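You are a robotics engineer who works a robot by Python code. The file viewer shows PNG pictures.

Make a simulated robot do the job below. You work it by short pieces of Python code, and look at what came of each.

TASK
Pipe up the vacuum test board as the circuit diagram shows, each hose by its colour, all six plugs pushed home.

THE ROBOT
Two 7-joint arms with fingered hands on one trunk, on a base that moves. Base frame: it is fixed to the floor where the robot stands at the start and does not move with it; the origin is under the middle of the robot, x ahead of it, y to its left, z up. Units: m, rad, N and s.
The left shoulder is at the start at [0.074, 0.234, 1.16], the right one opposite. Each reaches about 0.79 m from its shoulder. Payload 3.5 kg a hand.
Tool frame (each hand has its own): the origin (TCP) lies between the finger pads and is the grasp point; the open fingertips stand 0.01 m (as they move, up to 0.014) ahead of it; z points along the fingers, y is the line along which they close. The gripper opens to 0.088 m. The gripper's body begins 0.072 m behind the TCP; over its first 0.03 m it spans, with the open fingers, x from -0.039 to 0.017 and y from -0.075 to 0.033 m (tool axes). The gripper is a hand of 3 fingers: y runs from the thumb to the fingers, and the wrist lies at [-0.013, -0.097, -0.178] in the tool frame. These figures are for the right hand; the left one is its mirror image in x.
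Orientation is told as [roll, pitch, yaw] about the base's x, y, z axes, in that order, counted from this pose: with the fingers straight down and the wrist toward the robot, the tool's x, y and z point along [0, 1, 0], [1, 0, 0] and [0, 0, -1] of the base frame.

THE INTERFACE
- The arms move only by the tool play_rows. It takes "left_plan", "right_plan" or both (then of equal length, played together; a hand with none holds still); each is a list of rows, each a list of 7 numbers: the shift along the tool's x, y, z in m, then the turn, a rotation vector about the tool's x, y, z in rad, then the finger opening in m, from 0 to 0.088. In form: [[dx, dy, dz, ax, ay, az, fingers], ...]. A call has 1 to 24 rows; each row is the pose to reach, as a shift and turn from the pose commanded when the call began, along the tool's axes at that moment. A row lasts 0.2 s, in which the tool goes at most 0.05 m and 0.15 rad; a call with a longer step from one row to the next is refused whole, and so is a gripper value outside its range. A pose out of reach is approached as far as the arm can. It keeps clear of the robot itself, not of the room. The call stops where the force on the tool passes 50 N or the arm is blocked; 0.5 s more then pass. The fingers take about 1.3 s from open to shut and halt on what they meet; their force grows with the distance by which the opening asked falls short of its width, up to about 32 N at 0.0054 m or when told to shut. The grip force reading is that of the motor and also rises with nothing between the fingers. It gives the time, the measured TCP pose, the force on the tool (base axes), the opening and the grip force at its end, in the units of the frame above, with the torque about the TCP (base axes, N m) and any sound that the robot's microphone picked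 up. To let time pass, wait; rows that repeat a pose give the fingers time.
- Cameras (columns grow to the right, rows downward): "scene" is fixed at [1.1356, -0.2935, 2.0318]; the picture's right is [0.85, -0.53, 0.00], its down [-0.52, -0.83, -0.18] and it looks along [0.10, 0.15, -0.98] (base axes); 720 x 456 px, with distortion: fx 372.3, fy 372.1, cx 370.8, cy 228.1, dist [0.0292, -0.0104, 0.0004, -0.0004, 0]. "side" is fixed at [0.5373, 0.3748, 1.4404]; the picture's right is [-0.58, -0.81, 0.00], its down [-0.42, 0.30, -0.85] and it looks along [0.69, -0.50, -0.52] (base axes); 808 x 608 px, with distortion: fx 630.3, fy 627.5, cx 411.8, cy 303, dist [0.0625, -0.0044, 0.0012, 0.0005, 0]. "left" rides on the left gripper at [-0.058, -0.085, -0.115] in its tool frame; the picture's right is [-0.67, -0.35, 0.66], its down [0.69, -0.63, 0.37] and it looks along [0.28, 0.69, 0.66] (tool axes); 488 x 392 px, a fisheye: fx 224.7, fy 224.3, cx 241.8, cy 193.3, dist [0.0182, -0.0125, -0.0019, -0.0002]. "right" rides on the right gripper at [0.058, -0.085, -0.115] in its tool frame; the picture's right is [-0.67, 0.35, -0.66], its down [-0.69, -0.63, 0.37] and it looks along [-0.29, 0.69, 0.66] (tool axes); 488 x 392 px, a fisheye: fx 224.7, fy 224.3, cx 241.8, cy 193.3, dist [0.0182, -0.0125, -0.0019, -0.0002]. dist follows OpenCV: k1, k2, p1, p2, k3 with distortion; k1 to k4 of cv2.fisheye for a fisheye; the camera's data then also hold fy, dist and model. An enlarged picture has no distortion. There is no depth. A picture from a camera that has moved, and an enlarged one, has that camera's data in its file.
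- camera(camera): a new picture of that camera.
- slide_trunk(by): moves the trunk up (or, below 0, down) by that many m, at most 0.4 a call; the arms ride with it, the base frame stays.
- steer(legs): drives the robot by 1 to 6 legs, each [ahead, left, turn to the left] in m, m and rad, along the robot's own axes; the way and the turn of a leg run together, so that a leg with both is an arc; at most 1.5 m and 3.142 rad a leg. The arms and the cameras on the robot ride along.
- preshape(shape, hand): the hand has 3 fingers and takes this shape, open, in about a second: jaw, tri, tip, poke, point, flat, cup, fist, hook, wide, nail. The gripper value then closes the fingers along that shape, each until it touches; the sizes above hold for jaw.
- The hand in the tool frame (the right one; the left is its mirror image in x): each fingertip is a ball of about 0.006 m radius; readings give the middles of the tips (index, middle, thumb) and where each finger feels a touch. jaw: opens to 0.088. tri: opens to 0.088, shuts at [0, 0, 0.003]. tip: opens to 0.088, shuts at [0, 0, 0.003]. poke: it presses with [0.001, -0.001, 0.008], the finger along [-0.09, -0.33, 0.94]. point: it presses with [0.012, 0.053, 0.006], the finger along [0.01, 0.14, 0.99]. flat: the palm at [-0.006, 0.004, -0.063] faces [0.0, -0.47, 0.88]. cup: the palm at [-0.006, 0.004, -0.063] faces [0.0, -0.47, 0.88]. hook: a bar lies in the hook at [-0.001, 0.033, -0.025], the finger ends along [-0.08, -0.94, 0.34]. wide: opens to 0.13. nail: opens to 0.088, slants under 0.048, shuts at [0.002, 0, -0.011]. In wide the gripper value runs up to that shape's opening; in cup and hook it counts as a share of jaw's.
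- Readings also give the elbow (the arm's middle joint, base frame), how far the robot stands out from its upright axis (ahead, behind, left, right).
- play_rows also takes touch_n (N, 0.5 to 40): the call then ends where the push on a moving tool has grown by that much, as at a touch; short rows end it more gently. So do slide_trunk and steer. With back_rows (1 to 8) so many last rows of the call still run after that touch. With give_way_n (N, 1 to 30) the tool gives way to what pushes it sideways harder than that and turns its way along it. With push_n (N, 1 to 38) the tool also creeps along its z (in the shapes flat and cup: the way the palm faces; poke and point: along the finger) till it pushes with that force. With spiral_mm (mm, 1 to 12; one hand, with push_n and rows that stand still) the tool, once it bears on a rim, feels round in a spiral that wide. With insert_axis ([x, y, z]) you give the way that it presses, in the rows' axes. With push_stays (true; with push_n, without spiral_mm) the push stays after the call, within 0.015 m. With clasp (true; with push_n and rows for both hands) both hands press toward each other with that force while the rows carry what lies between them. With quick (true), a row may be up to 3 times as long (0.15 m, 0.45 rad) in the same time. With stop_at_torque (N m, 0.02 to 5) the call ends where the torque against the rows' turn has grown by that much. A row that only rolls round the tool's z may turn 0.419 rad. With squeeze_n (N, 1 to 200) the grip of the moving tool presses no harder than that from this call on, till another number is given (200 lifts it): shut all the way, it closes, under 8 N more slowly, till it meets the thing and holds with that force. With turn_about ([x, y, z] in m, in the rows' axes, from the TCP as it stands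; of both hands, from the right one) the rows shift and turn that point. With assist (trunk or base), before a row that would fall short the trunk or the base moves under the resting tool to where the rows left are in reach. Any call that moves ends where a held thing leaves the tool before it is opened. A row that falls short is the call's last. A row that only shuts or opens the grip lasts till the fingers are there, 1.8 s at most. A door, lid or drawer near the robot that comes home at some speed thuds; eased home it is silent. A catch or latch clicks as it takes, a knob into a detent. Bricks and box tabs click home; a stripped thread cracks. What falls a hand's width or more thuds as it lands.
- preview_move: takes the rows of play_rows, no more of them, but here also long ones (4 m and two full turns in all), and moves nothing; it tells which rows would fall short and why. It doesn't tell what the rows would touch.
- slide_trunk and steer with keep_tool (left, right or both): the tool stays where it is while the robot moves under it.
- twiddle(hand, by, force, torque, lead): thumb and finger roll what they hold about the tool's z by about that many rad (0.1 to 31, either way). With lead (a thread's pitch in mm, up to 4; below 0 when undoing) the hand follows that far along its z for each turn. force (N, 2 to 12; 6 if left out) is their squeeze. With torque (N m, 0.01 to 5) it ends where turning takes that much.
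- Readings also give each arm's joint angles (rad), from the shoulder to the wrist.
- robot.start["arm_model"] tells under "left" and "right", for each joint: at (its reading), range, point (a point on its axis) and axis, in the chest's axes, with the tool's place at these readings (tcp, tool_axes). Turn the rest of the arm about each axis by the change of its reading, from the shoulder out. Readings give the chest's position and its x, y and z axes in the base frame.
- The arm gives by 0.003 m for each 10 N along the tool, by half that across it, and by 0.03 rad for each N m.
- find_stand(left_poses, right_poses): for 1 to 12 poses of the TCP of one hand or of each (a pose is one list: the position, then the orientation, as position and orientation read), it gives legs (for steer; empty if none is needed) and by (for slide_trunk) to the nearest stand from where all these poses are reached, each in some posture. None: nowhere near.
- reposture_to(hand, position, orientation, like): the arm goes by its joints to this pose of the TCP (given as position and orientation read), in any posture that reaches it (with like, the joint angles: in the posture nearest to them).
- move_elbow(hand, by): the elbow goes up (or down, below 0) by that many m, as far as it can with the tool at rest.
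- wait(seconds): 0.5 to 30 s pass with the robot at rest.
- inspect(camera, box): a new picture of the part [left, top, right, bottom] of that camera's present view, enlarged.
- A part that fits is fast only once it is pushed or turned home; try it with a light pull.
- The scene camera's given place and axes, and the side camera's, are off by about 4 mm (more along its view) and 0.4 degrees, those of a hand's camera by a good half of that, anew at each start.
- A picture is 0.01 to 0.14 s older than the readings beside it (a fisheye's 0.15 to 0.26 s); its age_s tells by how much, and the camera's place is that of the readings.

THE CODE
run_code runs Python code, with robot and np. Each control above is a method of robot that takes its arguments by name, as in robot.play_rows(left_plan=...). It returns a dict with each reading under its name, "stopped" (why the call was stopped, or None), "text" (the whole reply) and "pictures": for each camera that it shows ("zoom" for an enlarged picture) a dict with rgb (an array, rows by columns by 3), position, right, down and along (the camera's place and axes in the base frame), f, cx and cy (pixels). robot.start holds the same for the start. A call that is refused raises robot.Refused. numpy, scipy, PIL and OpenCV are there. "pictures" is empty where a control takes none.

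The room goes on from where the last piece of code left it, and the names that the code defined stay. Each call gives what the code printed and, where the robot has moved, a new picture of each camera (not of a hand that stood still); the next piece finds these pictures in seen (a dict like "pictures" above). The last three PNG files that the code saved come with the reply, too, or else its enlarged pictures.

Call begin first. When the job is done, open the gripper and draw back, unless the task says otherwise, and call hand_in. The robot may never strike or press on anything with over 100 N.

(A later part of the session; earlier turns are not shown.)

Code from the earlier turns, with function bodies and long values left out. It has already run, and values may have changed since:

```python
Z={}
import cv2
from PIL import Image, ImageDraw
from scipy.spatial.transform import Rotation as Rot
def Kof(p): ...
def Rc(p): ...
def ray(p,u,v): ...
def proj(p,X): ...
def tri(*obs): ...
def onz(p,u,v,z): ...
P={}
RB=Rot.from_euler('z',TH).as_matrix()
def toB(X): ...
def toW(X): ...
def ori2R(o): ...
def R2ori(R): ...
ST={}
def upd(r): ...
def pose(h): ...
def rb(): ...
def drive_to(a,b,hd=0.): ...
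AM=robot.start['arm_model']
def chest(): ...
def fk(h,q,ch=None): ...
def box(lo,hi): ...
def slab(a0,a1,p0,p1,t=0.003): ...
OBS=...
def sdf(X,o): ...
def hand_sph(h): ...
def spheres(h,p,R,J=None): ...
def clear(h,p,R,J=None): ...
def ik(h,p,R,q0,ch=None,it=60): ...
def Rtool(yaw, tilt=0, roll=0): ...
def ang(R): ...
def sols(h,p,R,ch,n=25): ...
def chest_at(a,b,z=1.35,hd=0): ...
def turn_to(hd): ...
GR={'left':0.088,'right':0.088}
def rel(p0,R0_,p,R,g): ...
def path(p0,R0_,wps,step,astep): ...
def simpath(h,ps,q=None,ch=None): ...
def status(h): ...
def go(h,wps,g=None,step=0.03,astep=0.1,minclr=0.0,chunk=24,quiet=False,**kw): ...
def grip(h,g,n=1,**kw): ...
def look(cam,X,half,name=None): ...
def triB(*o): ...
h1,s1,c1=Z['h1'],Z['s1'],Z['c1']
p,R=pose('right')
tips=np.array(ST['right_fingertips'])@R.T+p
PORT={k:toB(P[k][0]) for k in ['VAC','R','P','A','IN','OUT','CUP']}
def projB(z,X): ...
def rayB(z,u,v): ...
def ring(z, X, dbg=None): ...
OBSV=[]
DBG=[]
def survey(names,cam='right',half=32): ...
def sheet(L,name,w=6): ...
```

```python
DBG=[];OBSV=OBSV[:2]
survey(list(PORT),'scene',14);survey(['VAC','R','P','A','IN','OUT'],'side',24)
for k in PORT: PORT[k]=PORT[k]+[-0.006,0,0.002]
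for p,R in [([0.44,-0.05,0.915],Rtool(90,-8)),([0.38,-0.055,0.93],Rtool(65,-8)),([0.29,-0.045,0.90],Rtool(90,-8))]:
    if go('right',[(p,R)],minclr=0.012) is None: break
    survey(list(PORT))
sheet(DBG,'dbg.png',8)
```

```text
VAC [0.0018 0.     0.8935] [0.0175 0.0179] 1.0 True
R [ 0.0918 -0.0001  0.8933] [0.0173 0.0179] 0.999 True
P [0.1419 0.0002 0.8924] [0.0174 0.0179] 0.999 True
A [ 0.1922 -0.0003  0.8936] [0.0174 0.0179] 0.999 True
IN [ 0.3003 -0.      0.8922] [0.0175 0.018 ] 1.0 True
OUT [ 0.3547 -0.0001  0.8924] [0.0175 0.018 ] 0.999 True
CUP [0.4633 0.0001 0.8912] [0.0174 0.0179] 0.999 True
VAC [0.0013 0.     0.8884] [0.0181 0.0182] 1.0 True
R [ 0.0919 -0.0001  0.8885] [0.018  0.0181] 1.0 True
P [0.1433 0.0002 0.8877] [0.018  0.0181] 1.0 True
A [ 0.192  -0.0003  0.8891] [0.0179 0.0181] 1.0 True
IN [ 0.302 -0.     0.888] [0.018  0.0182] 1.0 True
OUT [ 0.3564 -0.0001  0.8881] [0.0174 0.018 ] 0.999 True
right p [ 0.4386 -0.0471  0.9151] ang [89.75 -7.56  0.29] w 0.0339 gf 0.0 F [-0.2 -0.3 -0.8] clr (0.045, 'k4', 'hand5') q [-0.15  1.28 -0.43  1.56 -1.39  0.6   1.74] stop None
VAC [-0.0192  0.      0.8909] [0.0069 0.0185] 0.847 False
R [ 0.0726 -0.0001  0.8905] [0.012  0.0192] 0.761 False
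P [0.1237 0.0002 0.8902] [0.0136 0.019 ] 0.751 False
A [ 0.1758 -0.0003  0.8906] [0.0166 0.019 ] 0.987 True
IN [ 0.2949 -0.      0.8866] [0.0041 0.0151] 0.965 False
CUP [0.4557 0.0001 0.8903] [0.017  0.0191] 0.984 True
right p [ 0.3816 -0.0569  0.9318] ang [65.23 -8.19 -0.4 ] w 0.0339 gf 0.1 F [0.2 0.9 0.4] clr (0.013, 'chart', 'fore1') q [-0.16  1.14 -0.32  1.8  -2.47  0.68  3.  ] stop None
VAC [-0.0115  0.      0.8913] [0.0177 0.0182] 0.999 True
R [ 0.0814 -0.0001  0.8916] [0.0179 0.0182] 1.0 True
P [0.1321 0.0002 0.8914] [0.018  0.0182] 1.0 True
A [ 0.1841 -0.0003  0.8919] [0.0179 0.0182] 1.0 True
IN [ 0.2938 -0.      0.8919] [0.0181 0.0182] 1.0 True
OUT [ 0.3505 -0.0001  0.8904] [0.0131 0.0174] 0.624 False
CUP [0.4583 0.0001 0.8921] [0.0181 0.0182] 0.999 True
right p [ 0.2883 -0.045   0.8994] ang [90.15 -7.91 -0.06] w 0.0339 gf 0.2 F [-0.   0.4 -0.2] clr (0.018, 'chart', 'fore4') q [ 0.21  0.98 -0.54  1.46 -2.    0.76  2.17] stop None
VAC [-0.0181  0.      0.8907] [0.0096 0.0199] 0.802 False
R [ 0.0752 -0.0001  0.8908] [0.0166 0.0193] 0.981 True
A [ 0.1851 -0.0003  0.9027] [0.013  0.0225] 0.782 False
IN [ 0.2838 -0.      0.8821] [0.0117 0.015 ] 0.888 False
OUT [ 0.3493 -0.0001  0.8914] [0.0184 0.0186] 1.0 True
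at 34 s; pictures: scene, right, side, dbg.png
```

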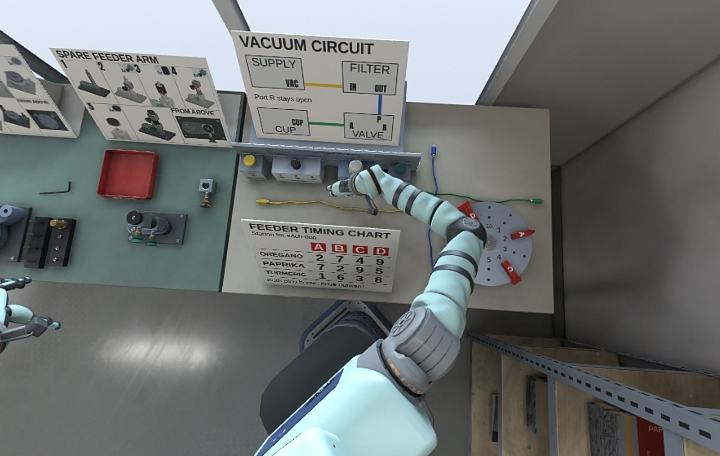

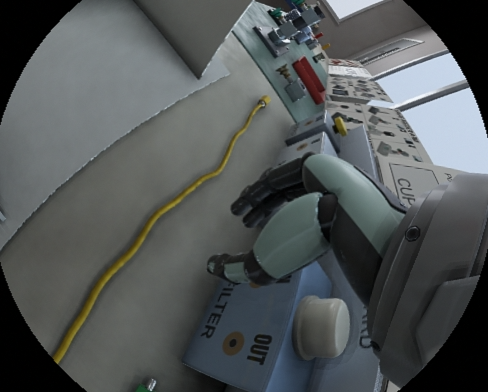

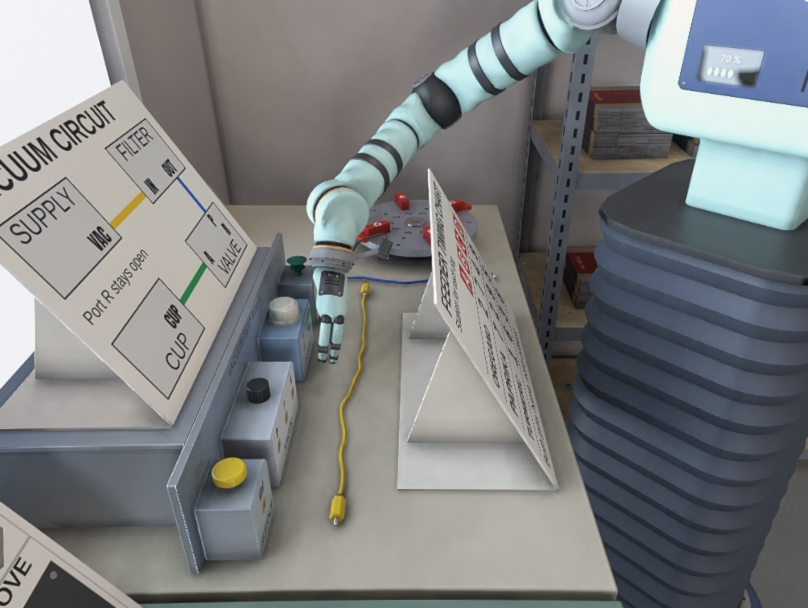

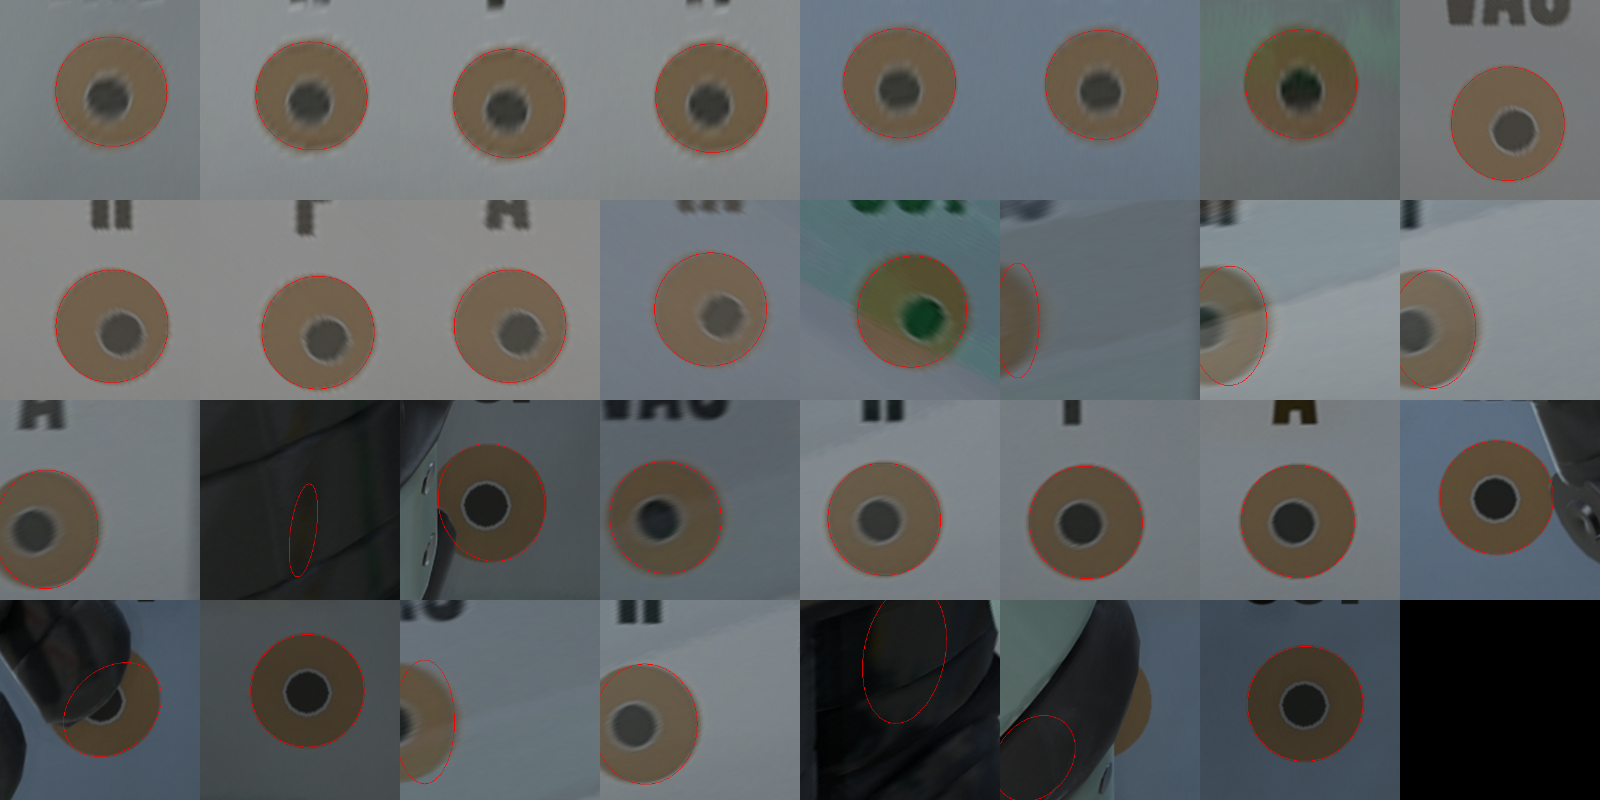

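```python
from scipy.optimize import least_squares
print([(i,o['cam'],o['k']) for i,o in enumerate(OBSV)])
bad=[15,16,23]
print([(OBSV[i]['cam'],OBSV[i]['k']) for i in bad])
OBSV=[o for i,o in enumerate(OBSV) if i not in bad]
NAMES=list(PORT);CAL={c:np.zeros(6) for c in('scene','side','right','left')}
def fix(z,cam,ps=None,cal=None):
    c=CAL[cam] if cal is None else cal
    F=np.eye(3) if cam in('scene','side') else RB@(ps if ps is not None else pose(cam))[1]
    dR=Rot.from_rotvec(F@c[3:]).as_matrix();z=dict(z);z['position']=z['position']+F@c[:3]
    for k in('right','down','along'): z[k]=dR@z[k]
    return z
def bundle():
    def unpack(x):
        pts={k:np.array([x[i],x[7]+x[8]*(x[i]-0.23),x[9]]) for i,k in enumerate(NAMES)}
        return pts,dict(scene=x[10:16],side=x[16:22],right=x[22:28])
    def res(x):
        pts,cal=unpack(x);r=[]
        for o in OBSV:
            z=fix(o['z'],o['cam'],o['pose'],cal[o['cam']]);oo,d=rayB(z,*o['uv']);v=pts[o['k']]-oo;e=v-d*(v@d)
            r+=list(e/(0.0003+(0.0015*np.linalg.norm(v) if o['cam']=='right' else 0)))
        for c,s in(('scene',1),('side',1),('right',.55)): r+=list(cal[c][:3]/(0.004*s))+list(cal[c][3:]/(0.006*s))
        return np.array(r)
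    x0=np.r_[[PORT[k][0] for k in NAMES],0,0,0.89,np.zeros(18)]
    s=least_squares(res,x0,x_scale=0.001);pts,cal=unpack(s.x);sd_=np.sqrt(np.diag(np.linalg.inv(s.jac.T@s.jac)))
    print('cost',s.cost,len(s.fun));print(pts);print(cal);print('sd',sd_[:10],sd_[22:]);print(np.round(np.linalg.norm(s.fun[:3*len(OBSV)].reshape(-1,3),axis=1),1))
    PORT.update(pts);CAL.update(cal)
bundle()
```

```text
[(0, 'right', 'CUP'), (1, 'right', 'CUP'), (2, 'scene', 'VAC'), (3, 'scene', 'R'), (4, 'scene', 'P'), (5, 'scene', 'A'), (6, 'scene', 'IN'), (7, 'scene', 'OUT'), (8, 'scene', 'CUP'), (9, 'side', 'VAC'), (10, 'side', 'R'), (11, 'side', 'P'), (12, 'side', 'A'), (13, 'side', 'IN'), (14, 'side', 'OUT'), (15, 'right', 'A'), (16, 'right', 'CUP'), (17, 'right', 'VAC'), (18, 'right', 'R'), (19, 'right', 'P'), (20, 'right', 'A'), (21, 'right', 'IN'), (22, 'right', 'CUP'), (23, 'right', 'R'), (24, 'right', 'OUT')]
[('right', 'A'), ('right', 'CUP'), ('right', 'R')]
cost 4.640036187229049 84
{'VAC': array([-0.0038, -0.0025,  0.8942]), 'R': array([ 0.0862, -0.0023,  0.8942]), 'P': array([ 0.1364, -0.0022,  0.8942]), 'A': array([ 0.1864, -0.0021,  0.8942]), 'IN': array([ 0.2944, -0.0018,  0.8942]), 'OUT': array([ 0.3486, -0.0017,  0.8942]), 'CUP': array([ 0.4567, -0.0015,  0.8942])}
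{'scene': array([-0.0011,  0.0013, -0.0018,  0.0012,  0.0024,  0.0045]), 'side': array([-0.0016, -0.0002, -0.0002, -0.0023, -0.0007,  0.0021]), 'right': array([-0.0004,  0.0013, -0.0006,  0.0011,  0.001 , -0.0007])}
sd [0.0014 0.0012 0.0011 0.0011 0.0009 0.0008 0.0009 0.0012 0.0026 0.0023] [0.001  0.0007 0.002  0.0023 0.003  0.0025]
[1.1 2.  0.1 0.1 0.  0.1 0.  0.1 0.2 0.  0.1 0.1 0.1 0.2 0.2 0.3 0.1 0.1 0.1 0.4 0.4 1. ]
at 34 s; pictures: none, as the robot has not moved
```

```python
for k in ('sup','valve','filt','cup','k1','k2','k3','k4','board','back','diag','chart','gus1','gus2','disc'):
    c,R,h=OBS[k];OBS[k]=(c+[-0.005,-0.002,0.002],R,h)
def go(h,wps,g=None,step=0.025,astep=0.09,minclr=0.01,chunk=4,quiet=False,**kw):
    if g is not None: GR[h]=g
    p0,R0_=pose(h);ps=path(p0,R0_,wps,step,astep);low=(9,);r=None
    for i in range(0,len(ps),chunk):
        w,bad,q=simpath(h,ps[i:i+chunk])
        if w[0]<minclr: print('HALT at',i,'of',len(ps),'clearance',w,bad,q);status(h);return None
        p0,R0_=pose(h);rows=[rel(p0,R0_,p,R,GR[h]) for p,R in ps[i:i+chunk]]
        pv=robot.preview_move(**{h+'_plan':rows})
        if 'every row is in reach' not in pv: print('HALT:',pv['text']);status(h);return None
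        r=upd(robot.play_rows(**{h+'_plan':rows},**kw))
        if 'sound' in r['text'] or 'click' in r['text']: print([l for l in r['text'].split('\n') if 'sound' in l or 'click' in l])
        if r['stopped']: print('STOPPED',r['stopped']);status(h);return None
        p0,R0_=pose(h);c=clear(h,p0,R0_,fk(h,ST[h+'_joint angles'])[2]);low=min(low,c)
        if np.linalg.norm(p0-ps[min(i+chunk,len(ps))-1][0])>0.012: print('FELL SHORT',r['text']);return None
    if not quiet: status(h);print('  least clearance',low)
    return r
def look(cam,X,half,name=None):
    c=robot.camera(camera=cam)['pictures'][cam];u,v=proj(fix(c,cam),toW(X));H,W=c['rgb'].shape[:2]
    hw=half*(W/H if cam in('scene','side') else 1)
    bx=[int(max(0,u-hw)),int(max(0,v-half)),int(min(W,u+hw)),int(min(H,v+half))]
    z=fix(robot.inspect(camera=cam,box=bx)['pictures']['zoom'],cam)
    if name: Image.fromarray(z['rgb']).save(name+'.png');Z[name]=z
    return z
def onzB(z,u,v,h): return toB(onz(z,u,v,h))
go('right',[([0.53,-0.055,0.91],Rtool(90,-8)),([0.545,-0.065,0.90],Rtool(45,-8)),([0.535,-0.076,0.88],Rtool(0,-8))])
look('right',[0.531,-0.076,0.853],50,'h1');look('side',[0.531,-0.076,0.86],50,'s1')
```

```text
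HALT: right hand would fall short: row 3, 4 (row 3: joint 5, 7 at its end (1 is at the shoulder); short by 0.003 m and 0.07 rad; another posture of the arm reaches the last pose; with assist the robot looks for a place from which the rows are in reach)
right fingertips at the last pose, as now bent (base frame): [[1.418, -0.123, 0.885], [1.431, -0.128, 0.886], [1.41, -0.17, 0.886]]
right p [ 0.5439 -0.0641  0.8979] ang [39.56 -7.68 -0.11] w 0.0339 gf 0.1 F [ 0.8 -0.6 -0.7] clr (0.043, 'cup', 'hand8') q [-0.58  0.81  0.18  1.76 -2.58  0.72  2.92] stop None
at 40 s; pictures: scene, right, side, h1.png, s1.png
```

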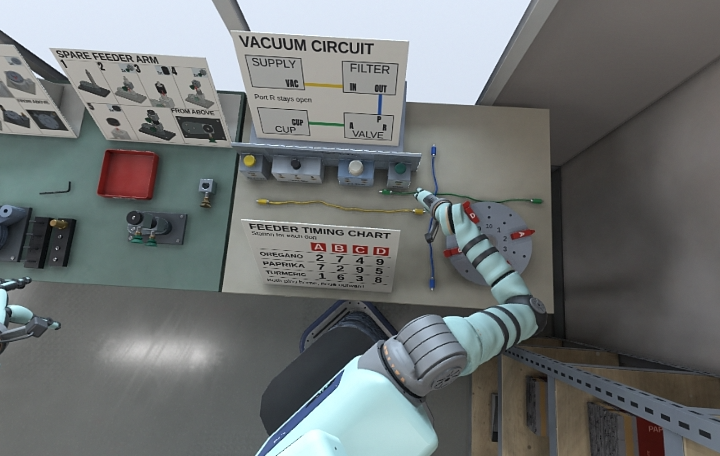

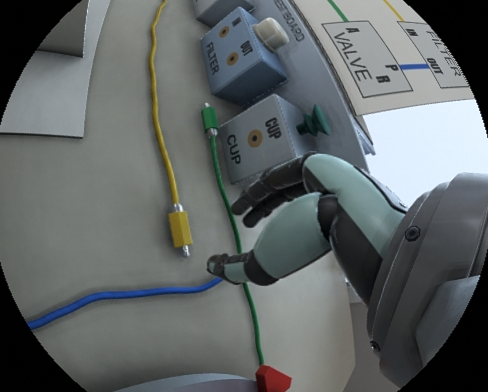

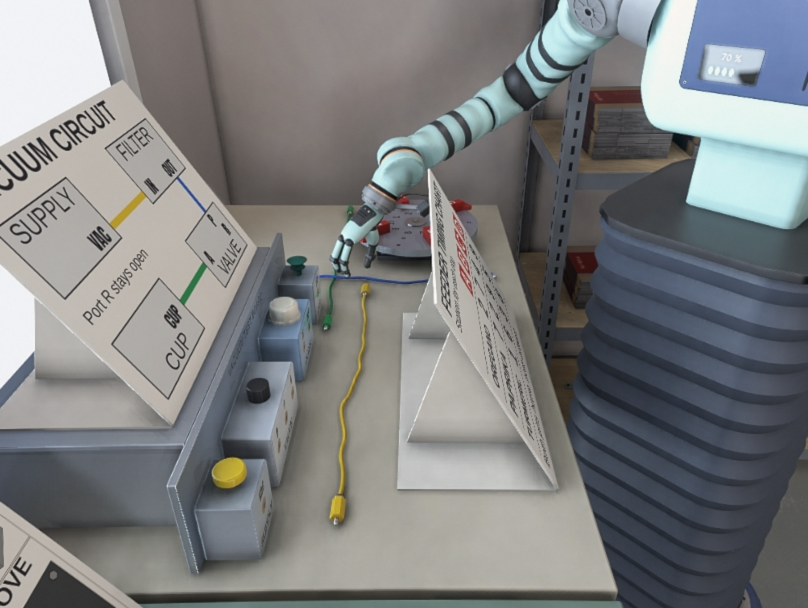

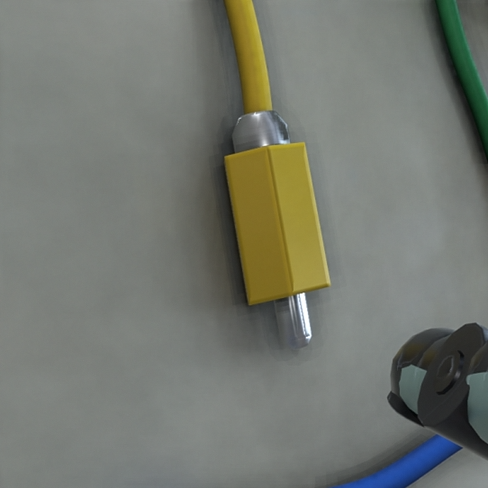

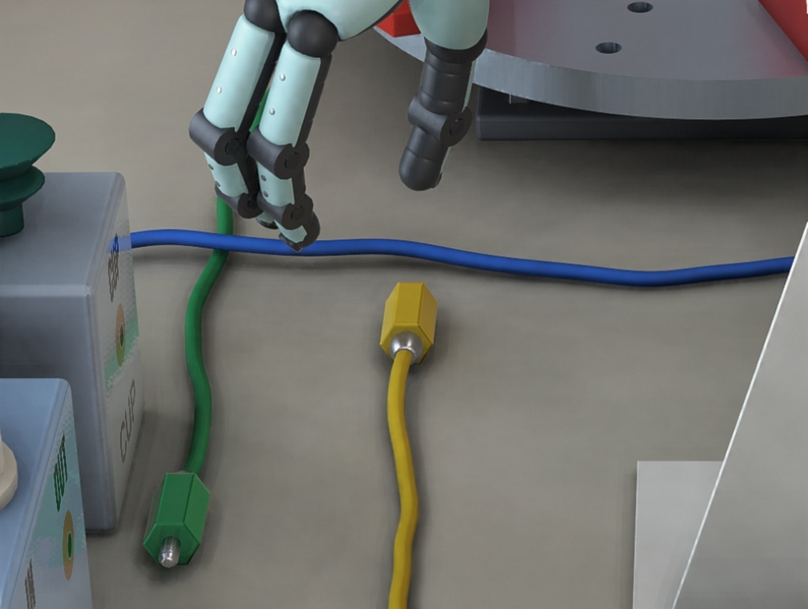

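```python
def manifold(h,p,R,q0,ch=None,ds=0.12,n=60):
    rg=np.array(AM[h]['range']);out=[]
    for sg in(1,-1):
        q,ok=ik(h,p,R,q0,ch);prev=None;L=[]
        if not ok: return []
        for i in range(n):
            T,TR,J,Ax=fk(h,q,ch);L.append((q.copy(),J[3],clear(h,p,R,J)))
            nv=np.linalg.svd(np.vstack([np.cross(Ax,T-J).T,Ax.T]))[2][-1]
            nv*=(sg*np.sign(nv[2]) if prev is None else np.sign(nv@prev));prev=nv
            q2=q+nv*ds
            if (q2<rg[:,0]+0.04).any() or (q2>rg[:,1]-0.04).any(): break
            q,ok=ik(h,p,R,q2,ch)
            if not ok: break
        out=L[::-1] if sg==1 else out+L[1:]
    return out
def show(L,k=4):
    for q,e,c in L[::k]: print(np.round(q,2),np.round(e,2),c)
p,R=pose('right');print('now');show(manifold('right',p,R,ST['right_joint angles']))
print('grasp');show(manifold('right',np.array([0.528,-0.076,0.855]),Rtool(0,-8),[0.82,1.56,-2.05,1.96,0.33,-1.07,2.72]))
print('IN +');show(manifold('right',np.array([0.294,-0.025,0.894]),Rtool(90,-8),[0.21,0.98,-0.54,1.46,-2.,0.76,2.17]))
print('IN -');show(manifold('right',np.array([0.294,-0.025,0.894]),Rtool(90,-8),[0.21,0.98,-0.54,1.46,1.5,-0.76,-1.2]))
```

```text
now
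[-0.35  0.28  0.64  1.76 -2.79  1.22  2.16] [ 0.63 -0.43  1.08] (0.043, 'cup', 'hand8')
[-0.46  0.48  0.44  1.76 -2.67  1.02  2.45] [ 0.68 -0.42  1.11] (0.043, 'cup', 'hand8')
[-0.54  0.7   0.26  1.75 -2.59  0.82  2.76] [ 0.72 -0.39  1.15] (0.043, 'cup', 'hand8')
grasp
[ 0.97 -0.12  2.33  1.77  0.25 -1.03 -1.25] [ 0.29 -0.3   1.16] (-0.055, 'chart', 'fore3')
[ 0.77 -0.25  2.05  1.78  0.24 -1.04 -0.94] [ 0.31 -0.35  1.12] (-0.047, 'chart', 'fore3')
[ 0.55 -0.31  1.74  1.78  0.22 -1.05 -0.66] [ 0.34 -0.39  1.1 ] (-0.039, 'chart', 'fore3')
[ 0.32 -0.32  1.43  1.78  0.21 -1.07 -0.38] [ 0.38 -0.42  1.07] (-0.031, 'chart', 'fore3')
[ 0.09 -0.26  1.12  1.78  0.2  -1.09 -0.1 ] [ 0.43 -0.45  1.06] (-0.016, 'chart', 'fore3')
[-0.1  -0.13  0.83  1.77  0.21 -1.12  0.2 ] [ 0.49 -0.46  1.05] (-0.0, 'chart', 'fore2')
[-0.26  0.06  0.57  1.76  0.24 -1.14  0.52] [ 0.56 -0.46  1.06] (0.014, 'chart', 'fore1')
[-0.36  0.29  0.33  1.75  0.27 -1.16  0.84] [ 0.62 -0.44  1.08] (0.022, 'chart', 'fore1')
[-0.41  0.54  0.1   1.75  0.31 -1.17  1.17] [ 0.68 -0.4   1.11] (0.024, 'chart', 'fore0')
[-0.41  0.8  -0.13  1.75  0.35 -1.17  1.5 ] [ 0.71 -0.35  1.15] (0.024, 'chart', 'fore0')
[-0.33  1.04 -0.4   1.75  0.38 -1.15  1.81] [ 0.72 -0.3   1.2 ] (0.024, 'chart', 'fore0')
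[-0.18  1.23 -0.71  1.76  0.39 -1.13  2.08] [ 0.7  -0.25  1.23] (0.024, 'chart', 'fore0')
[ 0.05  1.34 -1.05  1.77  0.39 -1.12  2.3 ] [ 0.68 -0.22  1.26] (0.024, 'chart', 'fore0')
[ 0.3   1.39 -1.41  1.78  0.38 -1.1   2.48] [ 0.66 -0.19  1.28] (0.024, 'chart', 'fore0')
[ 0.57  1.39 -1.77  1.78  0.36 -1.09  2.66] [ 0.63 -0.17  1.3 ] (0.024, 'chart', 'fore0')
[ 0.82  1.34 -2.12  1.77  0.34 -1.08  2.85] [ 0.6  -0.15  1.31] (0.024, 'chart', 'fore0')
IN +
[ 0.2   0.34  0.35  1.32 -2.78  1.49  1.46] [ 0.51 -0.3   1.08] (-0.04, 'chart', 'elb0')
[ 0.16  0.52  0.11  1.32 -2.52  1.3   1.66] [ 0.55 -0.28  1.1 ] (-0.009, 'chart', 'fore5')
[ 0.16  0.7  -0.14  1.32 -2.27  1.09  1.83] [ 0.58 -0.25  1.13] (0.008, 'chart', 'fore5')
[ 0.21  0.87 -0.4   1.33 -2.02  0.88  1.98] [ 0.59 -0.22  1.16] (0.009, 'k3', 'hand5')
[ 0.32  1.02 -0.69  1.33 -1.78  0.67  2.07] [ 0.59 -0.2   1.2 ] (0.009, 'k3', 'hand5')
[ 0.46  1.12 -0.99  1.34 -1.52  0.48  2.1 ] [ 0.59 -0.17  1.23] (0.009, 'k3', 'hand5')
[ 0.62  1.18 -1.28  1.34 -1.22  0.33  2.02] [ 0.57 -0.16  1.26] (0.009, 'k3', 'hand5')
[ 0.75  1.19 -1.5   1.35 -0.87  0.24  1.83] [ 0.56 -0.15  1.28] (0.009, 'k3', 'hand5')
[ 0.84  1.19 -1.65  1.35 -0.52  0.2   1.56] [ 0.55 -0.14  1.29] (0.009, 'k3', 'hand5')
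[ 0.91  1.19 -1.76  1.35 -0.16  0.18  1.27] [ 0.54 -0.14  1.3 ] (0.009, 'k3', 'hand5')
[ 0.97  1.17 -1.87  1.34  0.19  0.18  0.97] [ 0.53 -0.14  1.3 ] (0.009, 'k3', 'hand5')
[ 1.04  1.16 -1.98  1.34  0.53  0.21  0.67] [ 0.52 -0.13  1.31] (0.009, 'k3', 'hand5')
[ 1.13  1.12 -2.14  1.34  0.87  0.27  0.38] [ 0.5  -0.13  1.32] (0.009, 'k3', 'hand5')
[ 1.24  1.05 -2.37  1.33  1.16  0.39  0.16] [ 0.48 -0.13  1.33] (0.009, 'k3', 'hand5')
IN -
[ 1.28  0.13  2.47  1.33 -0.29 -1.53 -2.11] [ 0.28 -0.23  1.26] (0.009, 'k3', 'hand5')
[ 1.16  0.01  2.21  1.34 -0.04 -1.68 -1.89] [ 0.28 -0.26  1.22] (-0.008, 'chart', 'fore5')
[ 1.01 -0.08  1.92  1.34  0.2  -1.79 -1.68] [ 0.29 -0.28  1.18] (-0.037, 'chart', 'fore5')
[ 0.83 -0.11  1.62  1.35  0.44 -1.85 -1.46] [ 0.31 -0.3   1.14] (-0.047, 'chart', 'fore5')
[ 0.64 -0.09  1.3   1.34  0.66 -1.86 -1.26] [ 0.35 -0.32  1.11] (-0.045, 'chart', 'fore5')
[ 0.45 -0.01  0.98  1.34  0.87 -1.81 -1.08] [ 0.4  -0.32  1.09] (-0.044, 'chart', 'elb0')
[ 0.3   0.14  0.65  1.33  1.07 -1.68 -0.93] [ 0.45 -0.32  1.08] (-0.053, 'chart', 'elb0')
[ 0.2   0.35  0.34  1.32  1.23 -1.48 -0.81] [ 0.51 -0.3   1.08] (-0.038, 'chart', 'elb0')
[ 0.16  0.57  0.04  1.32  1.38 -1.24 -0.74] [ 0.56 -0.27  1.11] (-0.004, 'chart', 'fore5')
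[ 0.18  0.79 -0.27  1.32  1.52 -0.98 -0.71] [ 0.59 -0.24  1.14] (0.009, 'k3', 'hand5')
[ 0.28  0.97 -0.59  1.33  1.66 -0.74 -0.71] [ 0.6  -0.2   1.19] (0.009, 'k3', 'hand5')
[ 0.43  1.1  -0.93  1.34  1.83 -0.52 -0.77] [ 0.59 -0.18  1.22] (0.009, 'k3', 'hand5')
[ 0.6   1.17 -1.24  1.34  2.05 -0.35 -0.92] [ 0.58 -0.16  1.25] (0.009, 'k3', 'hand5')
[ 0.74  1.19 -1.47  1.35  2.35 -0.25 -1.16] [ 0.56 -0.15  1.27] (0.009, 'k3', 'hand5')
[ 0.83  1.19 -1.63  1.35  2.68 -0.2  -1.44] [ 0.55 -0.14  1.29] (0.009, 'k3', 'hand5')
at 40 s; pictures: none, as the robot has not moved
```

```python
def jsim(h,q0,q1,n=25):
    worst=(9,);zmin=9
    for t in np.linspace(0,1,n):
        q=np.array(q0)*(1-t)+np.array(q1)*t;T,TR,J,_=fk(h,q);c=clear(h,T,TR,J);zmin=min(zmin,T[2])
        tip=min((round(float(sdf(T[None],o)[0])-0.03,3),k,'tcp') for k,o in OBS.items());worst=min(worst,c,tip)
    return worst,round(zmin,3)
def repost(h,p,R,like,minclr=0.04):
    q,ok=ik(h,np.array(p),R,like);w=jsim(h,ST[h+'_joint angles'],q);print('target',np.round(q,2),ok,w)
    if not ok or w[0][0]<minclr: print('NOT MOVED');return
    r=upd(robot.reposture_to(hand=h,position=[float(x) for x in toW(p)],orientation=[float(x) for x in R2ori(RB@R)],like=[float(x) for x in q]));status(h);return r
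r=go('right',[([0.58,-0.05,0.95],Rtool(60,-8)),([0.62,-0.02,1.05],Rtool(65,0))])
if r: repost('right',[0.62,-0.02,1.03],Rtool(30,0),[-0.41,0.9,-0.3,1.75,0.8,-1.0,0.7])
```

```text
right p [ 0.6214 -0.0188  1.0511] ang [65.06 -0.17  0.23] w 0.0339 gf 0.0 F [ 1.3 -0.3 -0.8] clr (0.14, 'board', 'hand8') q [-0.79  1.23  0.52  1.51 -1.45  1.09  1.78] stop None
  least clearance (0.077, 'disc', 'hand9')
target [-1.11  1.45  0.41  1.74  1.6  -0.34  0.16] True ((0.095, 'disc', 'tcp'), np.float64(1.03))
right p [ 0.6205 -0.0188  1.0295] ang [29.88  0.06  0.17] w 0.034 gf 0.2 F [-0.7  0.1  0.2] clr (0.126, 'board', 'hand8') q [-1.05  1.36  0.44  1.74  1.59 -0.45  0.16] stop None
at 47 s; pictures: scene, right, side
```

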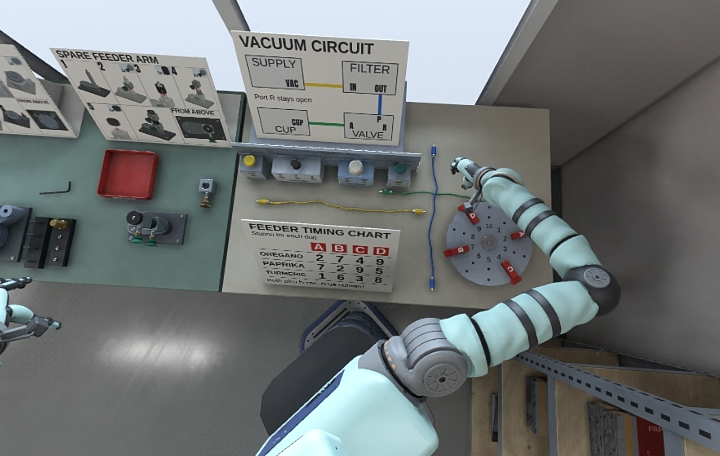

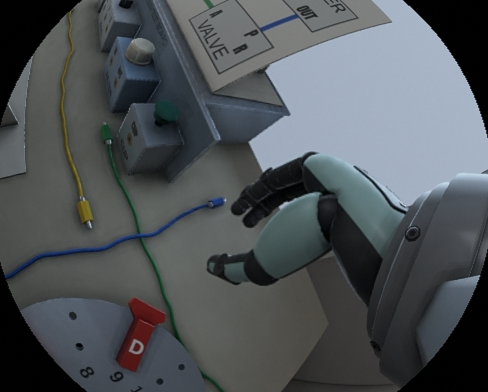

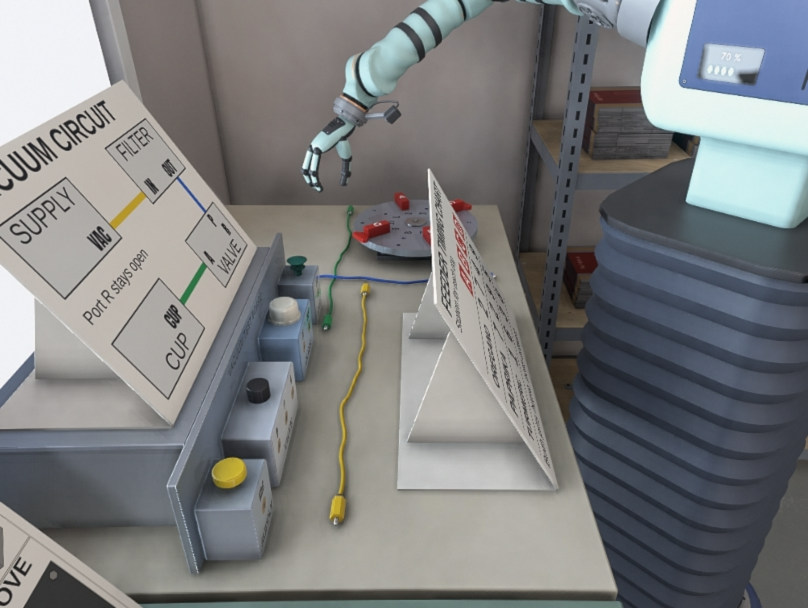

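```python
H1=Z['h1']
r=go('right',[([0.58,-0.06,0.94],Rtool(0,-8)),([0.532,-0.076,0.878],Rtool(0,-8))])
look('right',[0.531,-0.076,0.853],50,'h1');look('side',[0.531,-0.076,0.86],50,'s1')
for n,uv in dict(coneback=(257,112),tip=(303,343)).items(): print(n,onzB(H1,*uv,0.852))
for n,uv in dict(tbN=(269,146),tbF=(304,143),tfN=(292,295),tfF=(330,287)).items(): print(n,onzB(H1,*uv,0.859))
```

```text
right p [ 0.5299 -0.0753  0.8777] ang [-0.03 -8.37  0.11] w 0.034 gf 0.0 F [-0.4  0.2  0.6] clr (0.02, 'chart', 'fore0') q [-0.46  0.71  0.02  1.83  0.39 -1.24  1.35] stop None
  least clearance (0.02, 'chart', 'fore0')
coneback [ 0.5088 -0.0742  0.852 ]
tip [ 0.5526 -0.0732  0.852 ]
tbN [ 0.5167 -0.0777  0.859 ]
tbF [ 0.5168 -0.0701  0.859 ]
tfN [ 0.5435 -0.0785  0.859 ]
tfF [ 0.5438 -0.0703  0.859 ]
at 51 s; pictures: scene, right, side, h1.png, s1.png
```

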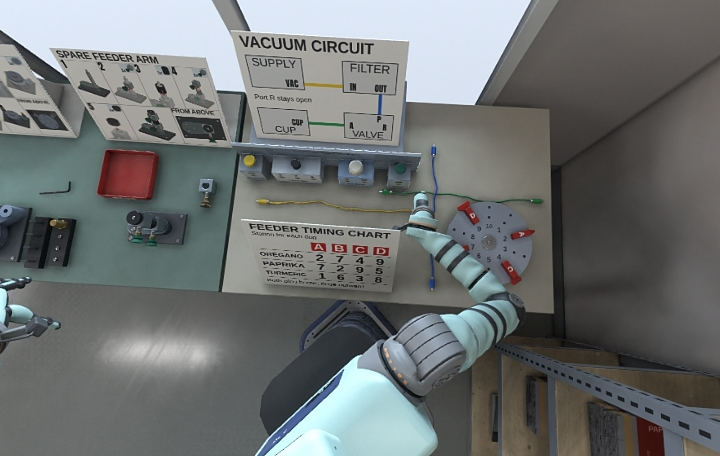

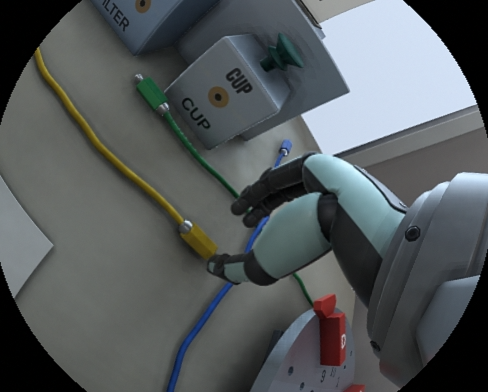

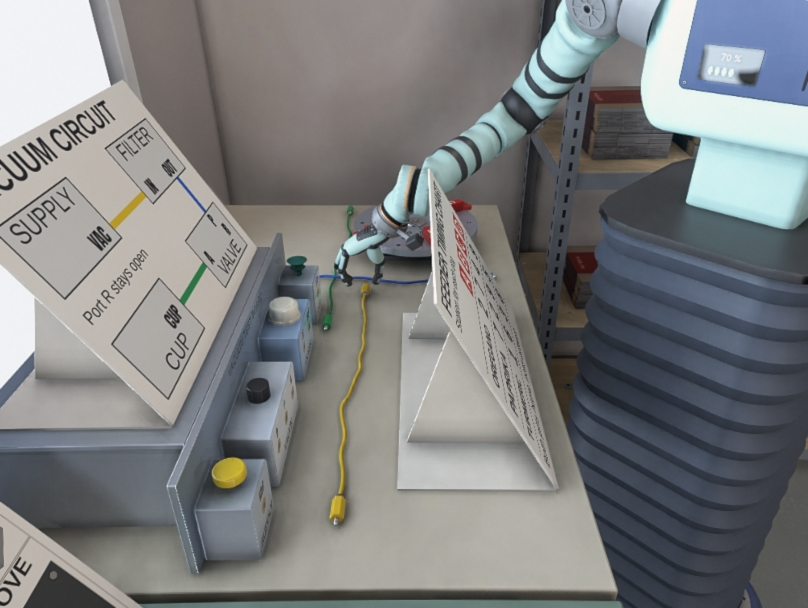

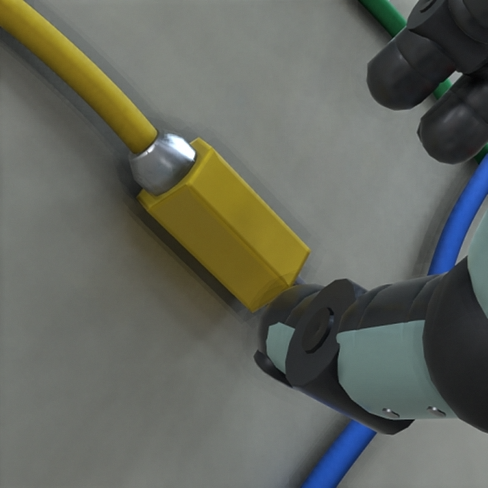

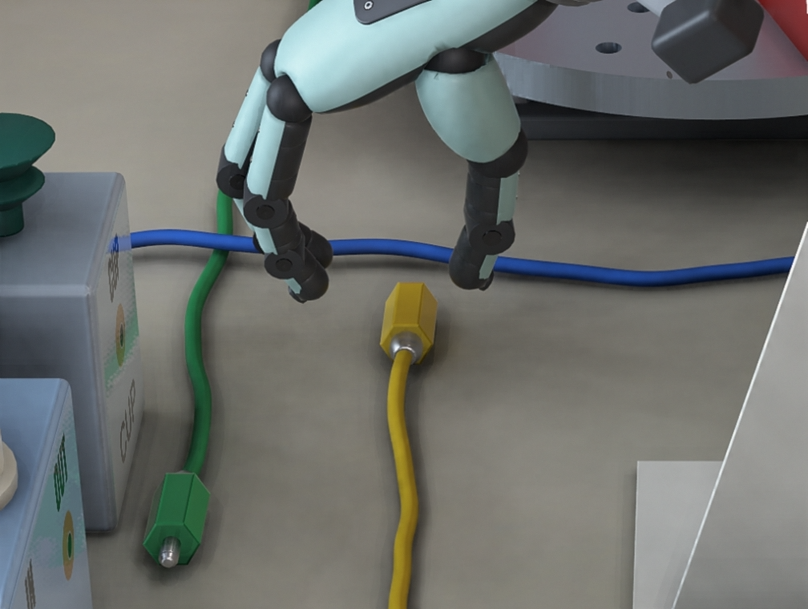

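```python
h1,s1=Z['h1'],Z['s1']
print('coneback',triB((h1,152,144),(s1,403,351),(H1,257,112)))
print('tbN',triB((h1,189,182),(s1,418,323),(H1,269,146)),'tbF',triB((h1,213,150),(s1,396,323),(H1,304,143)))
p,R=pose('right');tips=np.array(ST['right_fingertips'])@R.T+p;print(tips,projB(s1,tips),projB(h1,tips))
go('right',[([0.5265,-0.0755,0.866],Rtool(0,-8))])
go('right',[([0.5265,-0.0755,0.848],Rtool(0,-8))],step=0.002,chunk=12,touch_n=2)
print(ST['right_fingertips'])
look('right',[0.531,-0.076,0.853],50,'h1');look('side',[0.531,-0.076,0.86],50,'s1')
```

```text
coneback (array([ 0.5085, -0.0782,  0.8562]), [0.004, 0.0025, 0.0016])
tbN (array([ 0.5154, -0.0817,  0.8619]), [0.0044, 0.0022, 0.0025]) tbF (array([ 0.5156, -0.0749,  0.8621]), [0.0044, 0.0019, 0.0027])
[[ 0.5254 -0.052   0.8742]
 [ 0.5394 -0.0522  0.8745]
 [ 0.5296 -0.0994  0.8753]] [[322.108  278.126 ]
 [326.5018 254.5907]
 [479.9231 268.3004]] [[387.141   77.3115]
 [434.5598 134.1505]
 [283.0416 331.7215]]
right p [ 0.5278 -0.0746  0.8663] ang [-0.09 -7.79  0.  ] w 0.034 gf 0.1 F [-0.3  0.4  0.7] clr (0.022, 'chart', 'fore0') q [-0.44  0.7   0.    1.79  0.37 -1.2   1.34] stop None
  least clearance (0.022, 'chart', 'fore0')
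STOPPED stopped in row 5 (right hand): the force on the tool changed by as much as was asked; the commanded pose now lies on the row's line, as far along as the tool got
right p [ 0.529  -0.0744  0.8603] ang [-0.09 -7.79  0.  ] w 0.034 gf 0.2 F [0.1 0.3 1.4] clr (0.025, 'chart', 'fore0') q [-0.43  0.69 -0.    1.78  0.35 -1.18  1.34] stop stopped in row 5 (right hand): the force on the tool changed by as much as was asked; the commanded pose now lies on the row's line, as far along as the tool got
[[0.0052, 0.0232, 0.0031], [-0.009, 0.0231, 0.0045], [0.0006, -0.0241, 0.0024]]
at 53 s; pictures: scene, right, side, h1.png, s1.png
```

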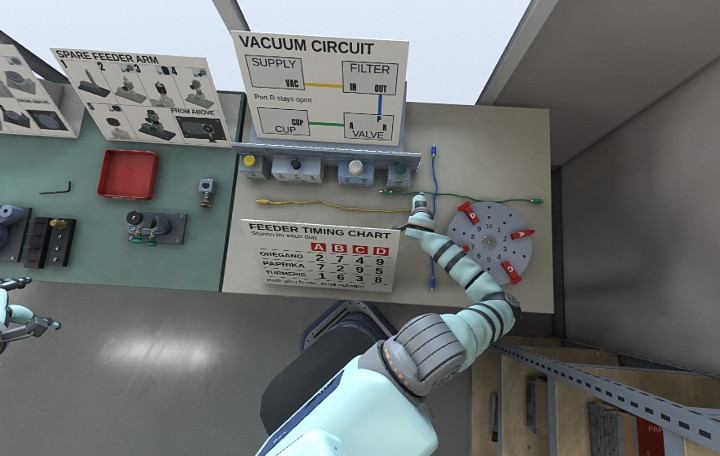

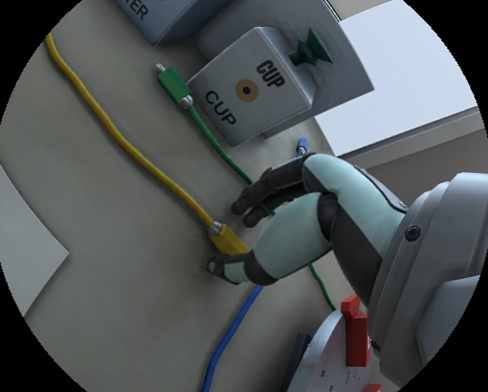

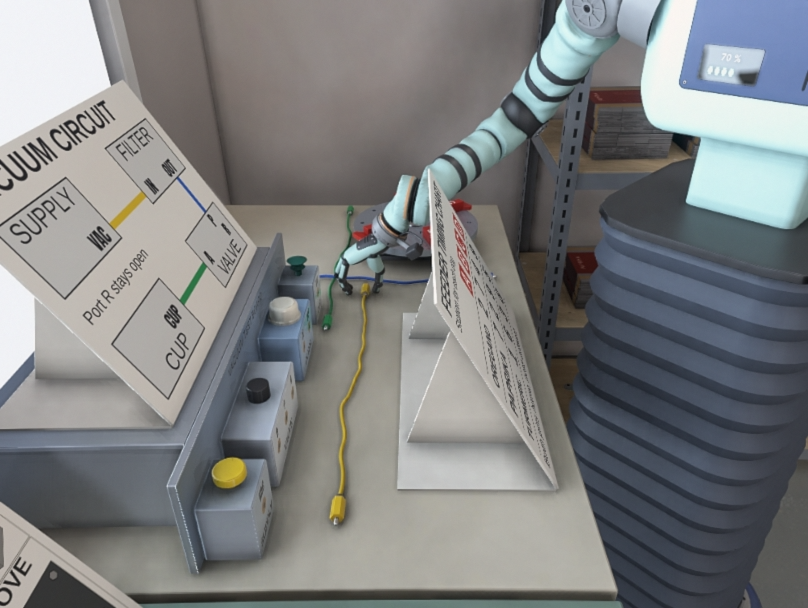

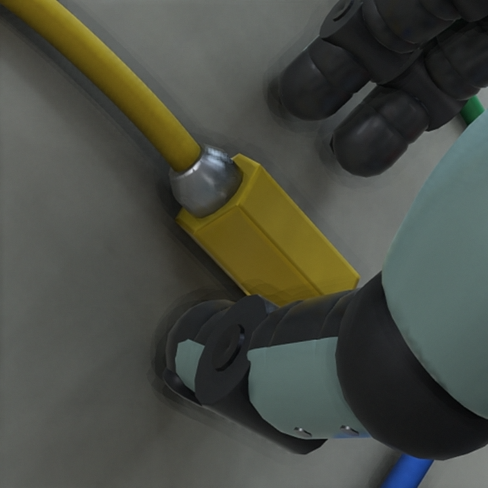

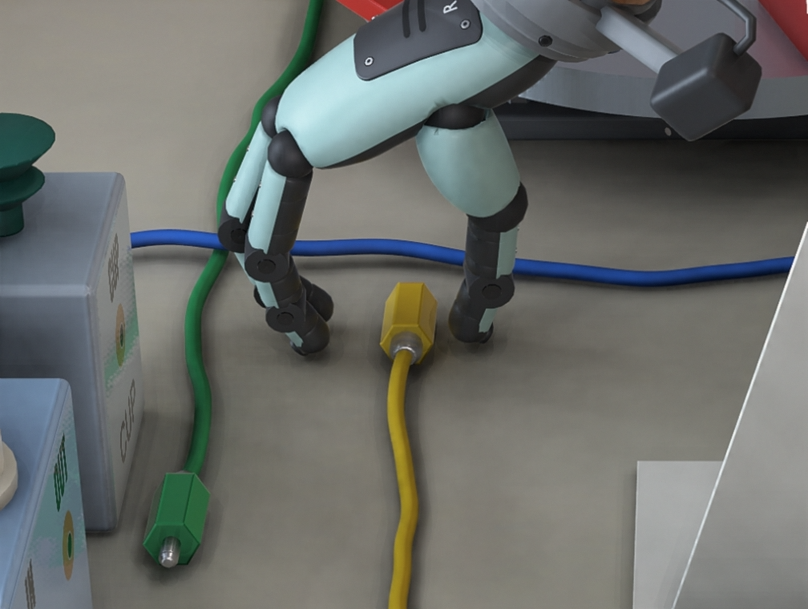

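```python
def mark(z,pts,name,rad=None,scale=1):
    im=Image.fromarray(z['rgb']);im=im.resize((im.width*scale,im.height*scale),Image.BICUBIC);dr=ImageDraw.Draw(im)
    for X in np.atleast_2d(pts):
        u,v=(projB(z,X)+0.5)*scale-0.5
        dr.line([u-3,v,u+3,v],fill='red');dr.line([u,v-3,u,v+3],fill='red')
        if rad: rr=scale*rad*z['f']/np.linalg.norm(toW(X)-z['position']);dr.ellipse([u-rr,v-rr,u+rr,v+rr],outline='red')
    im.save(name+'.png')
def bright(z,g=0.6): z=dict(z);z['rgb']=(255*(z['rgb']/255.)**g).astype(np.uint8);return z
def tipsB(h='right'):
    p,R=pose(h);return np.array(ST[h+'_fingertips'])@R.T+p
t=tipsB();print(t,projB(Z['h1'],t),projB(Z['s1'],t))
mark(bright(Z['h1']),t,'m1',0.006,2);mark(bright(Z['s1']),t,'m2',0.006,1)
```

```text
[[ 0.5243 -0.0512  0.8565]
 [ 0.5385 -0.0513  0.8571]
 [ 0.5287 -0.0985  0.8578]] [[304.6519  87.1194]
 [354.9727 144.8666]
 [203.1431 342.9747]] [[321.7987 330.7333]
 [325.9259 305.8527]
 [478.2217 319.906 ]]
at 53 s; pictures: m1.png, m2.png
```

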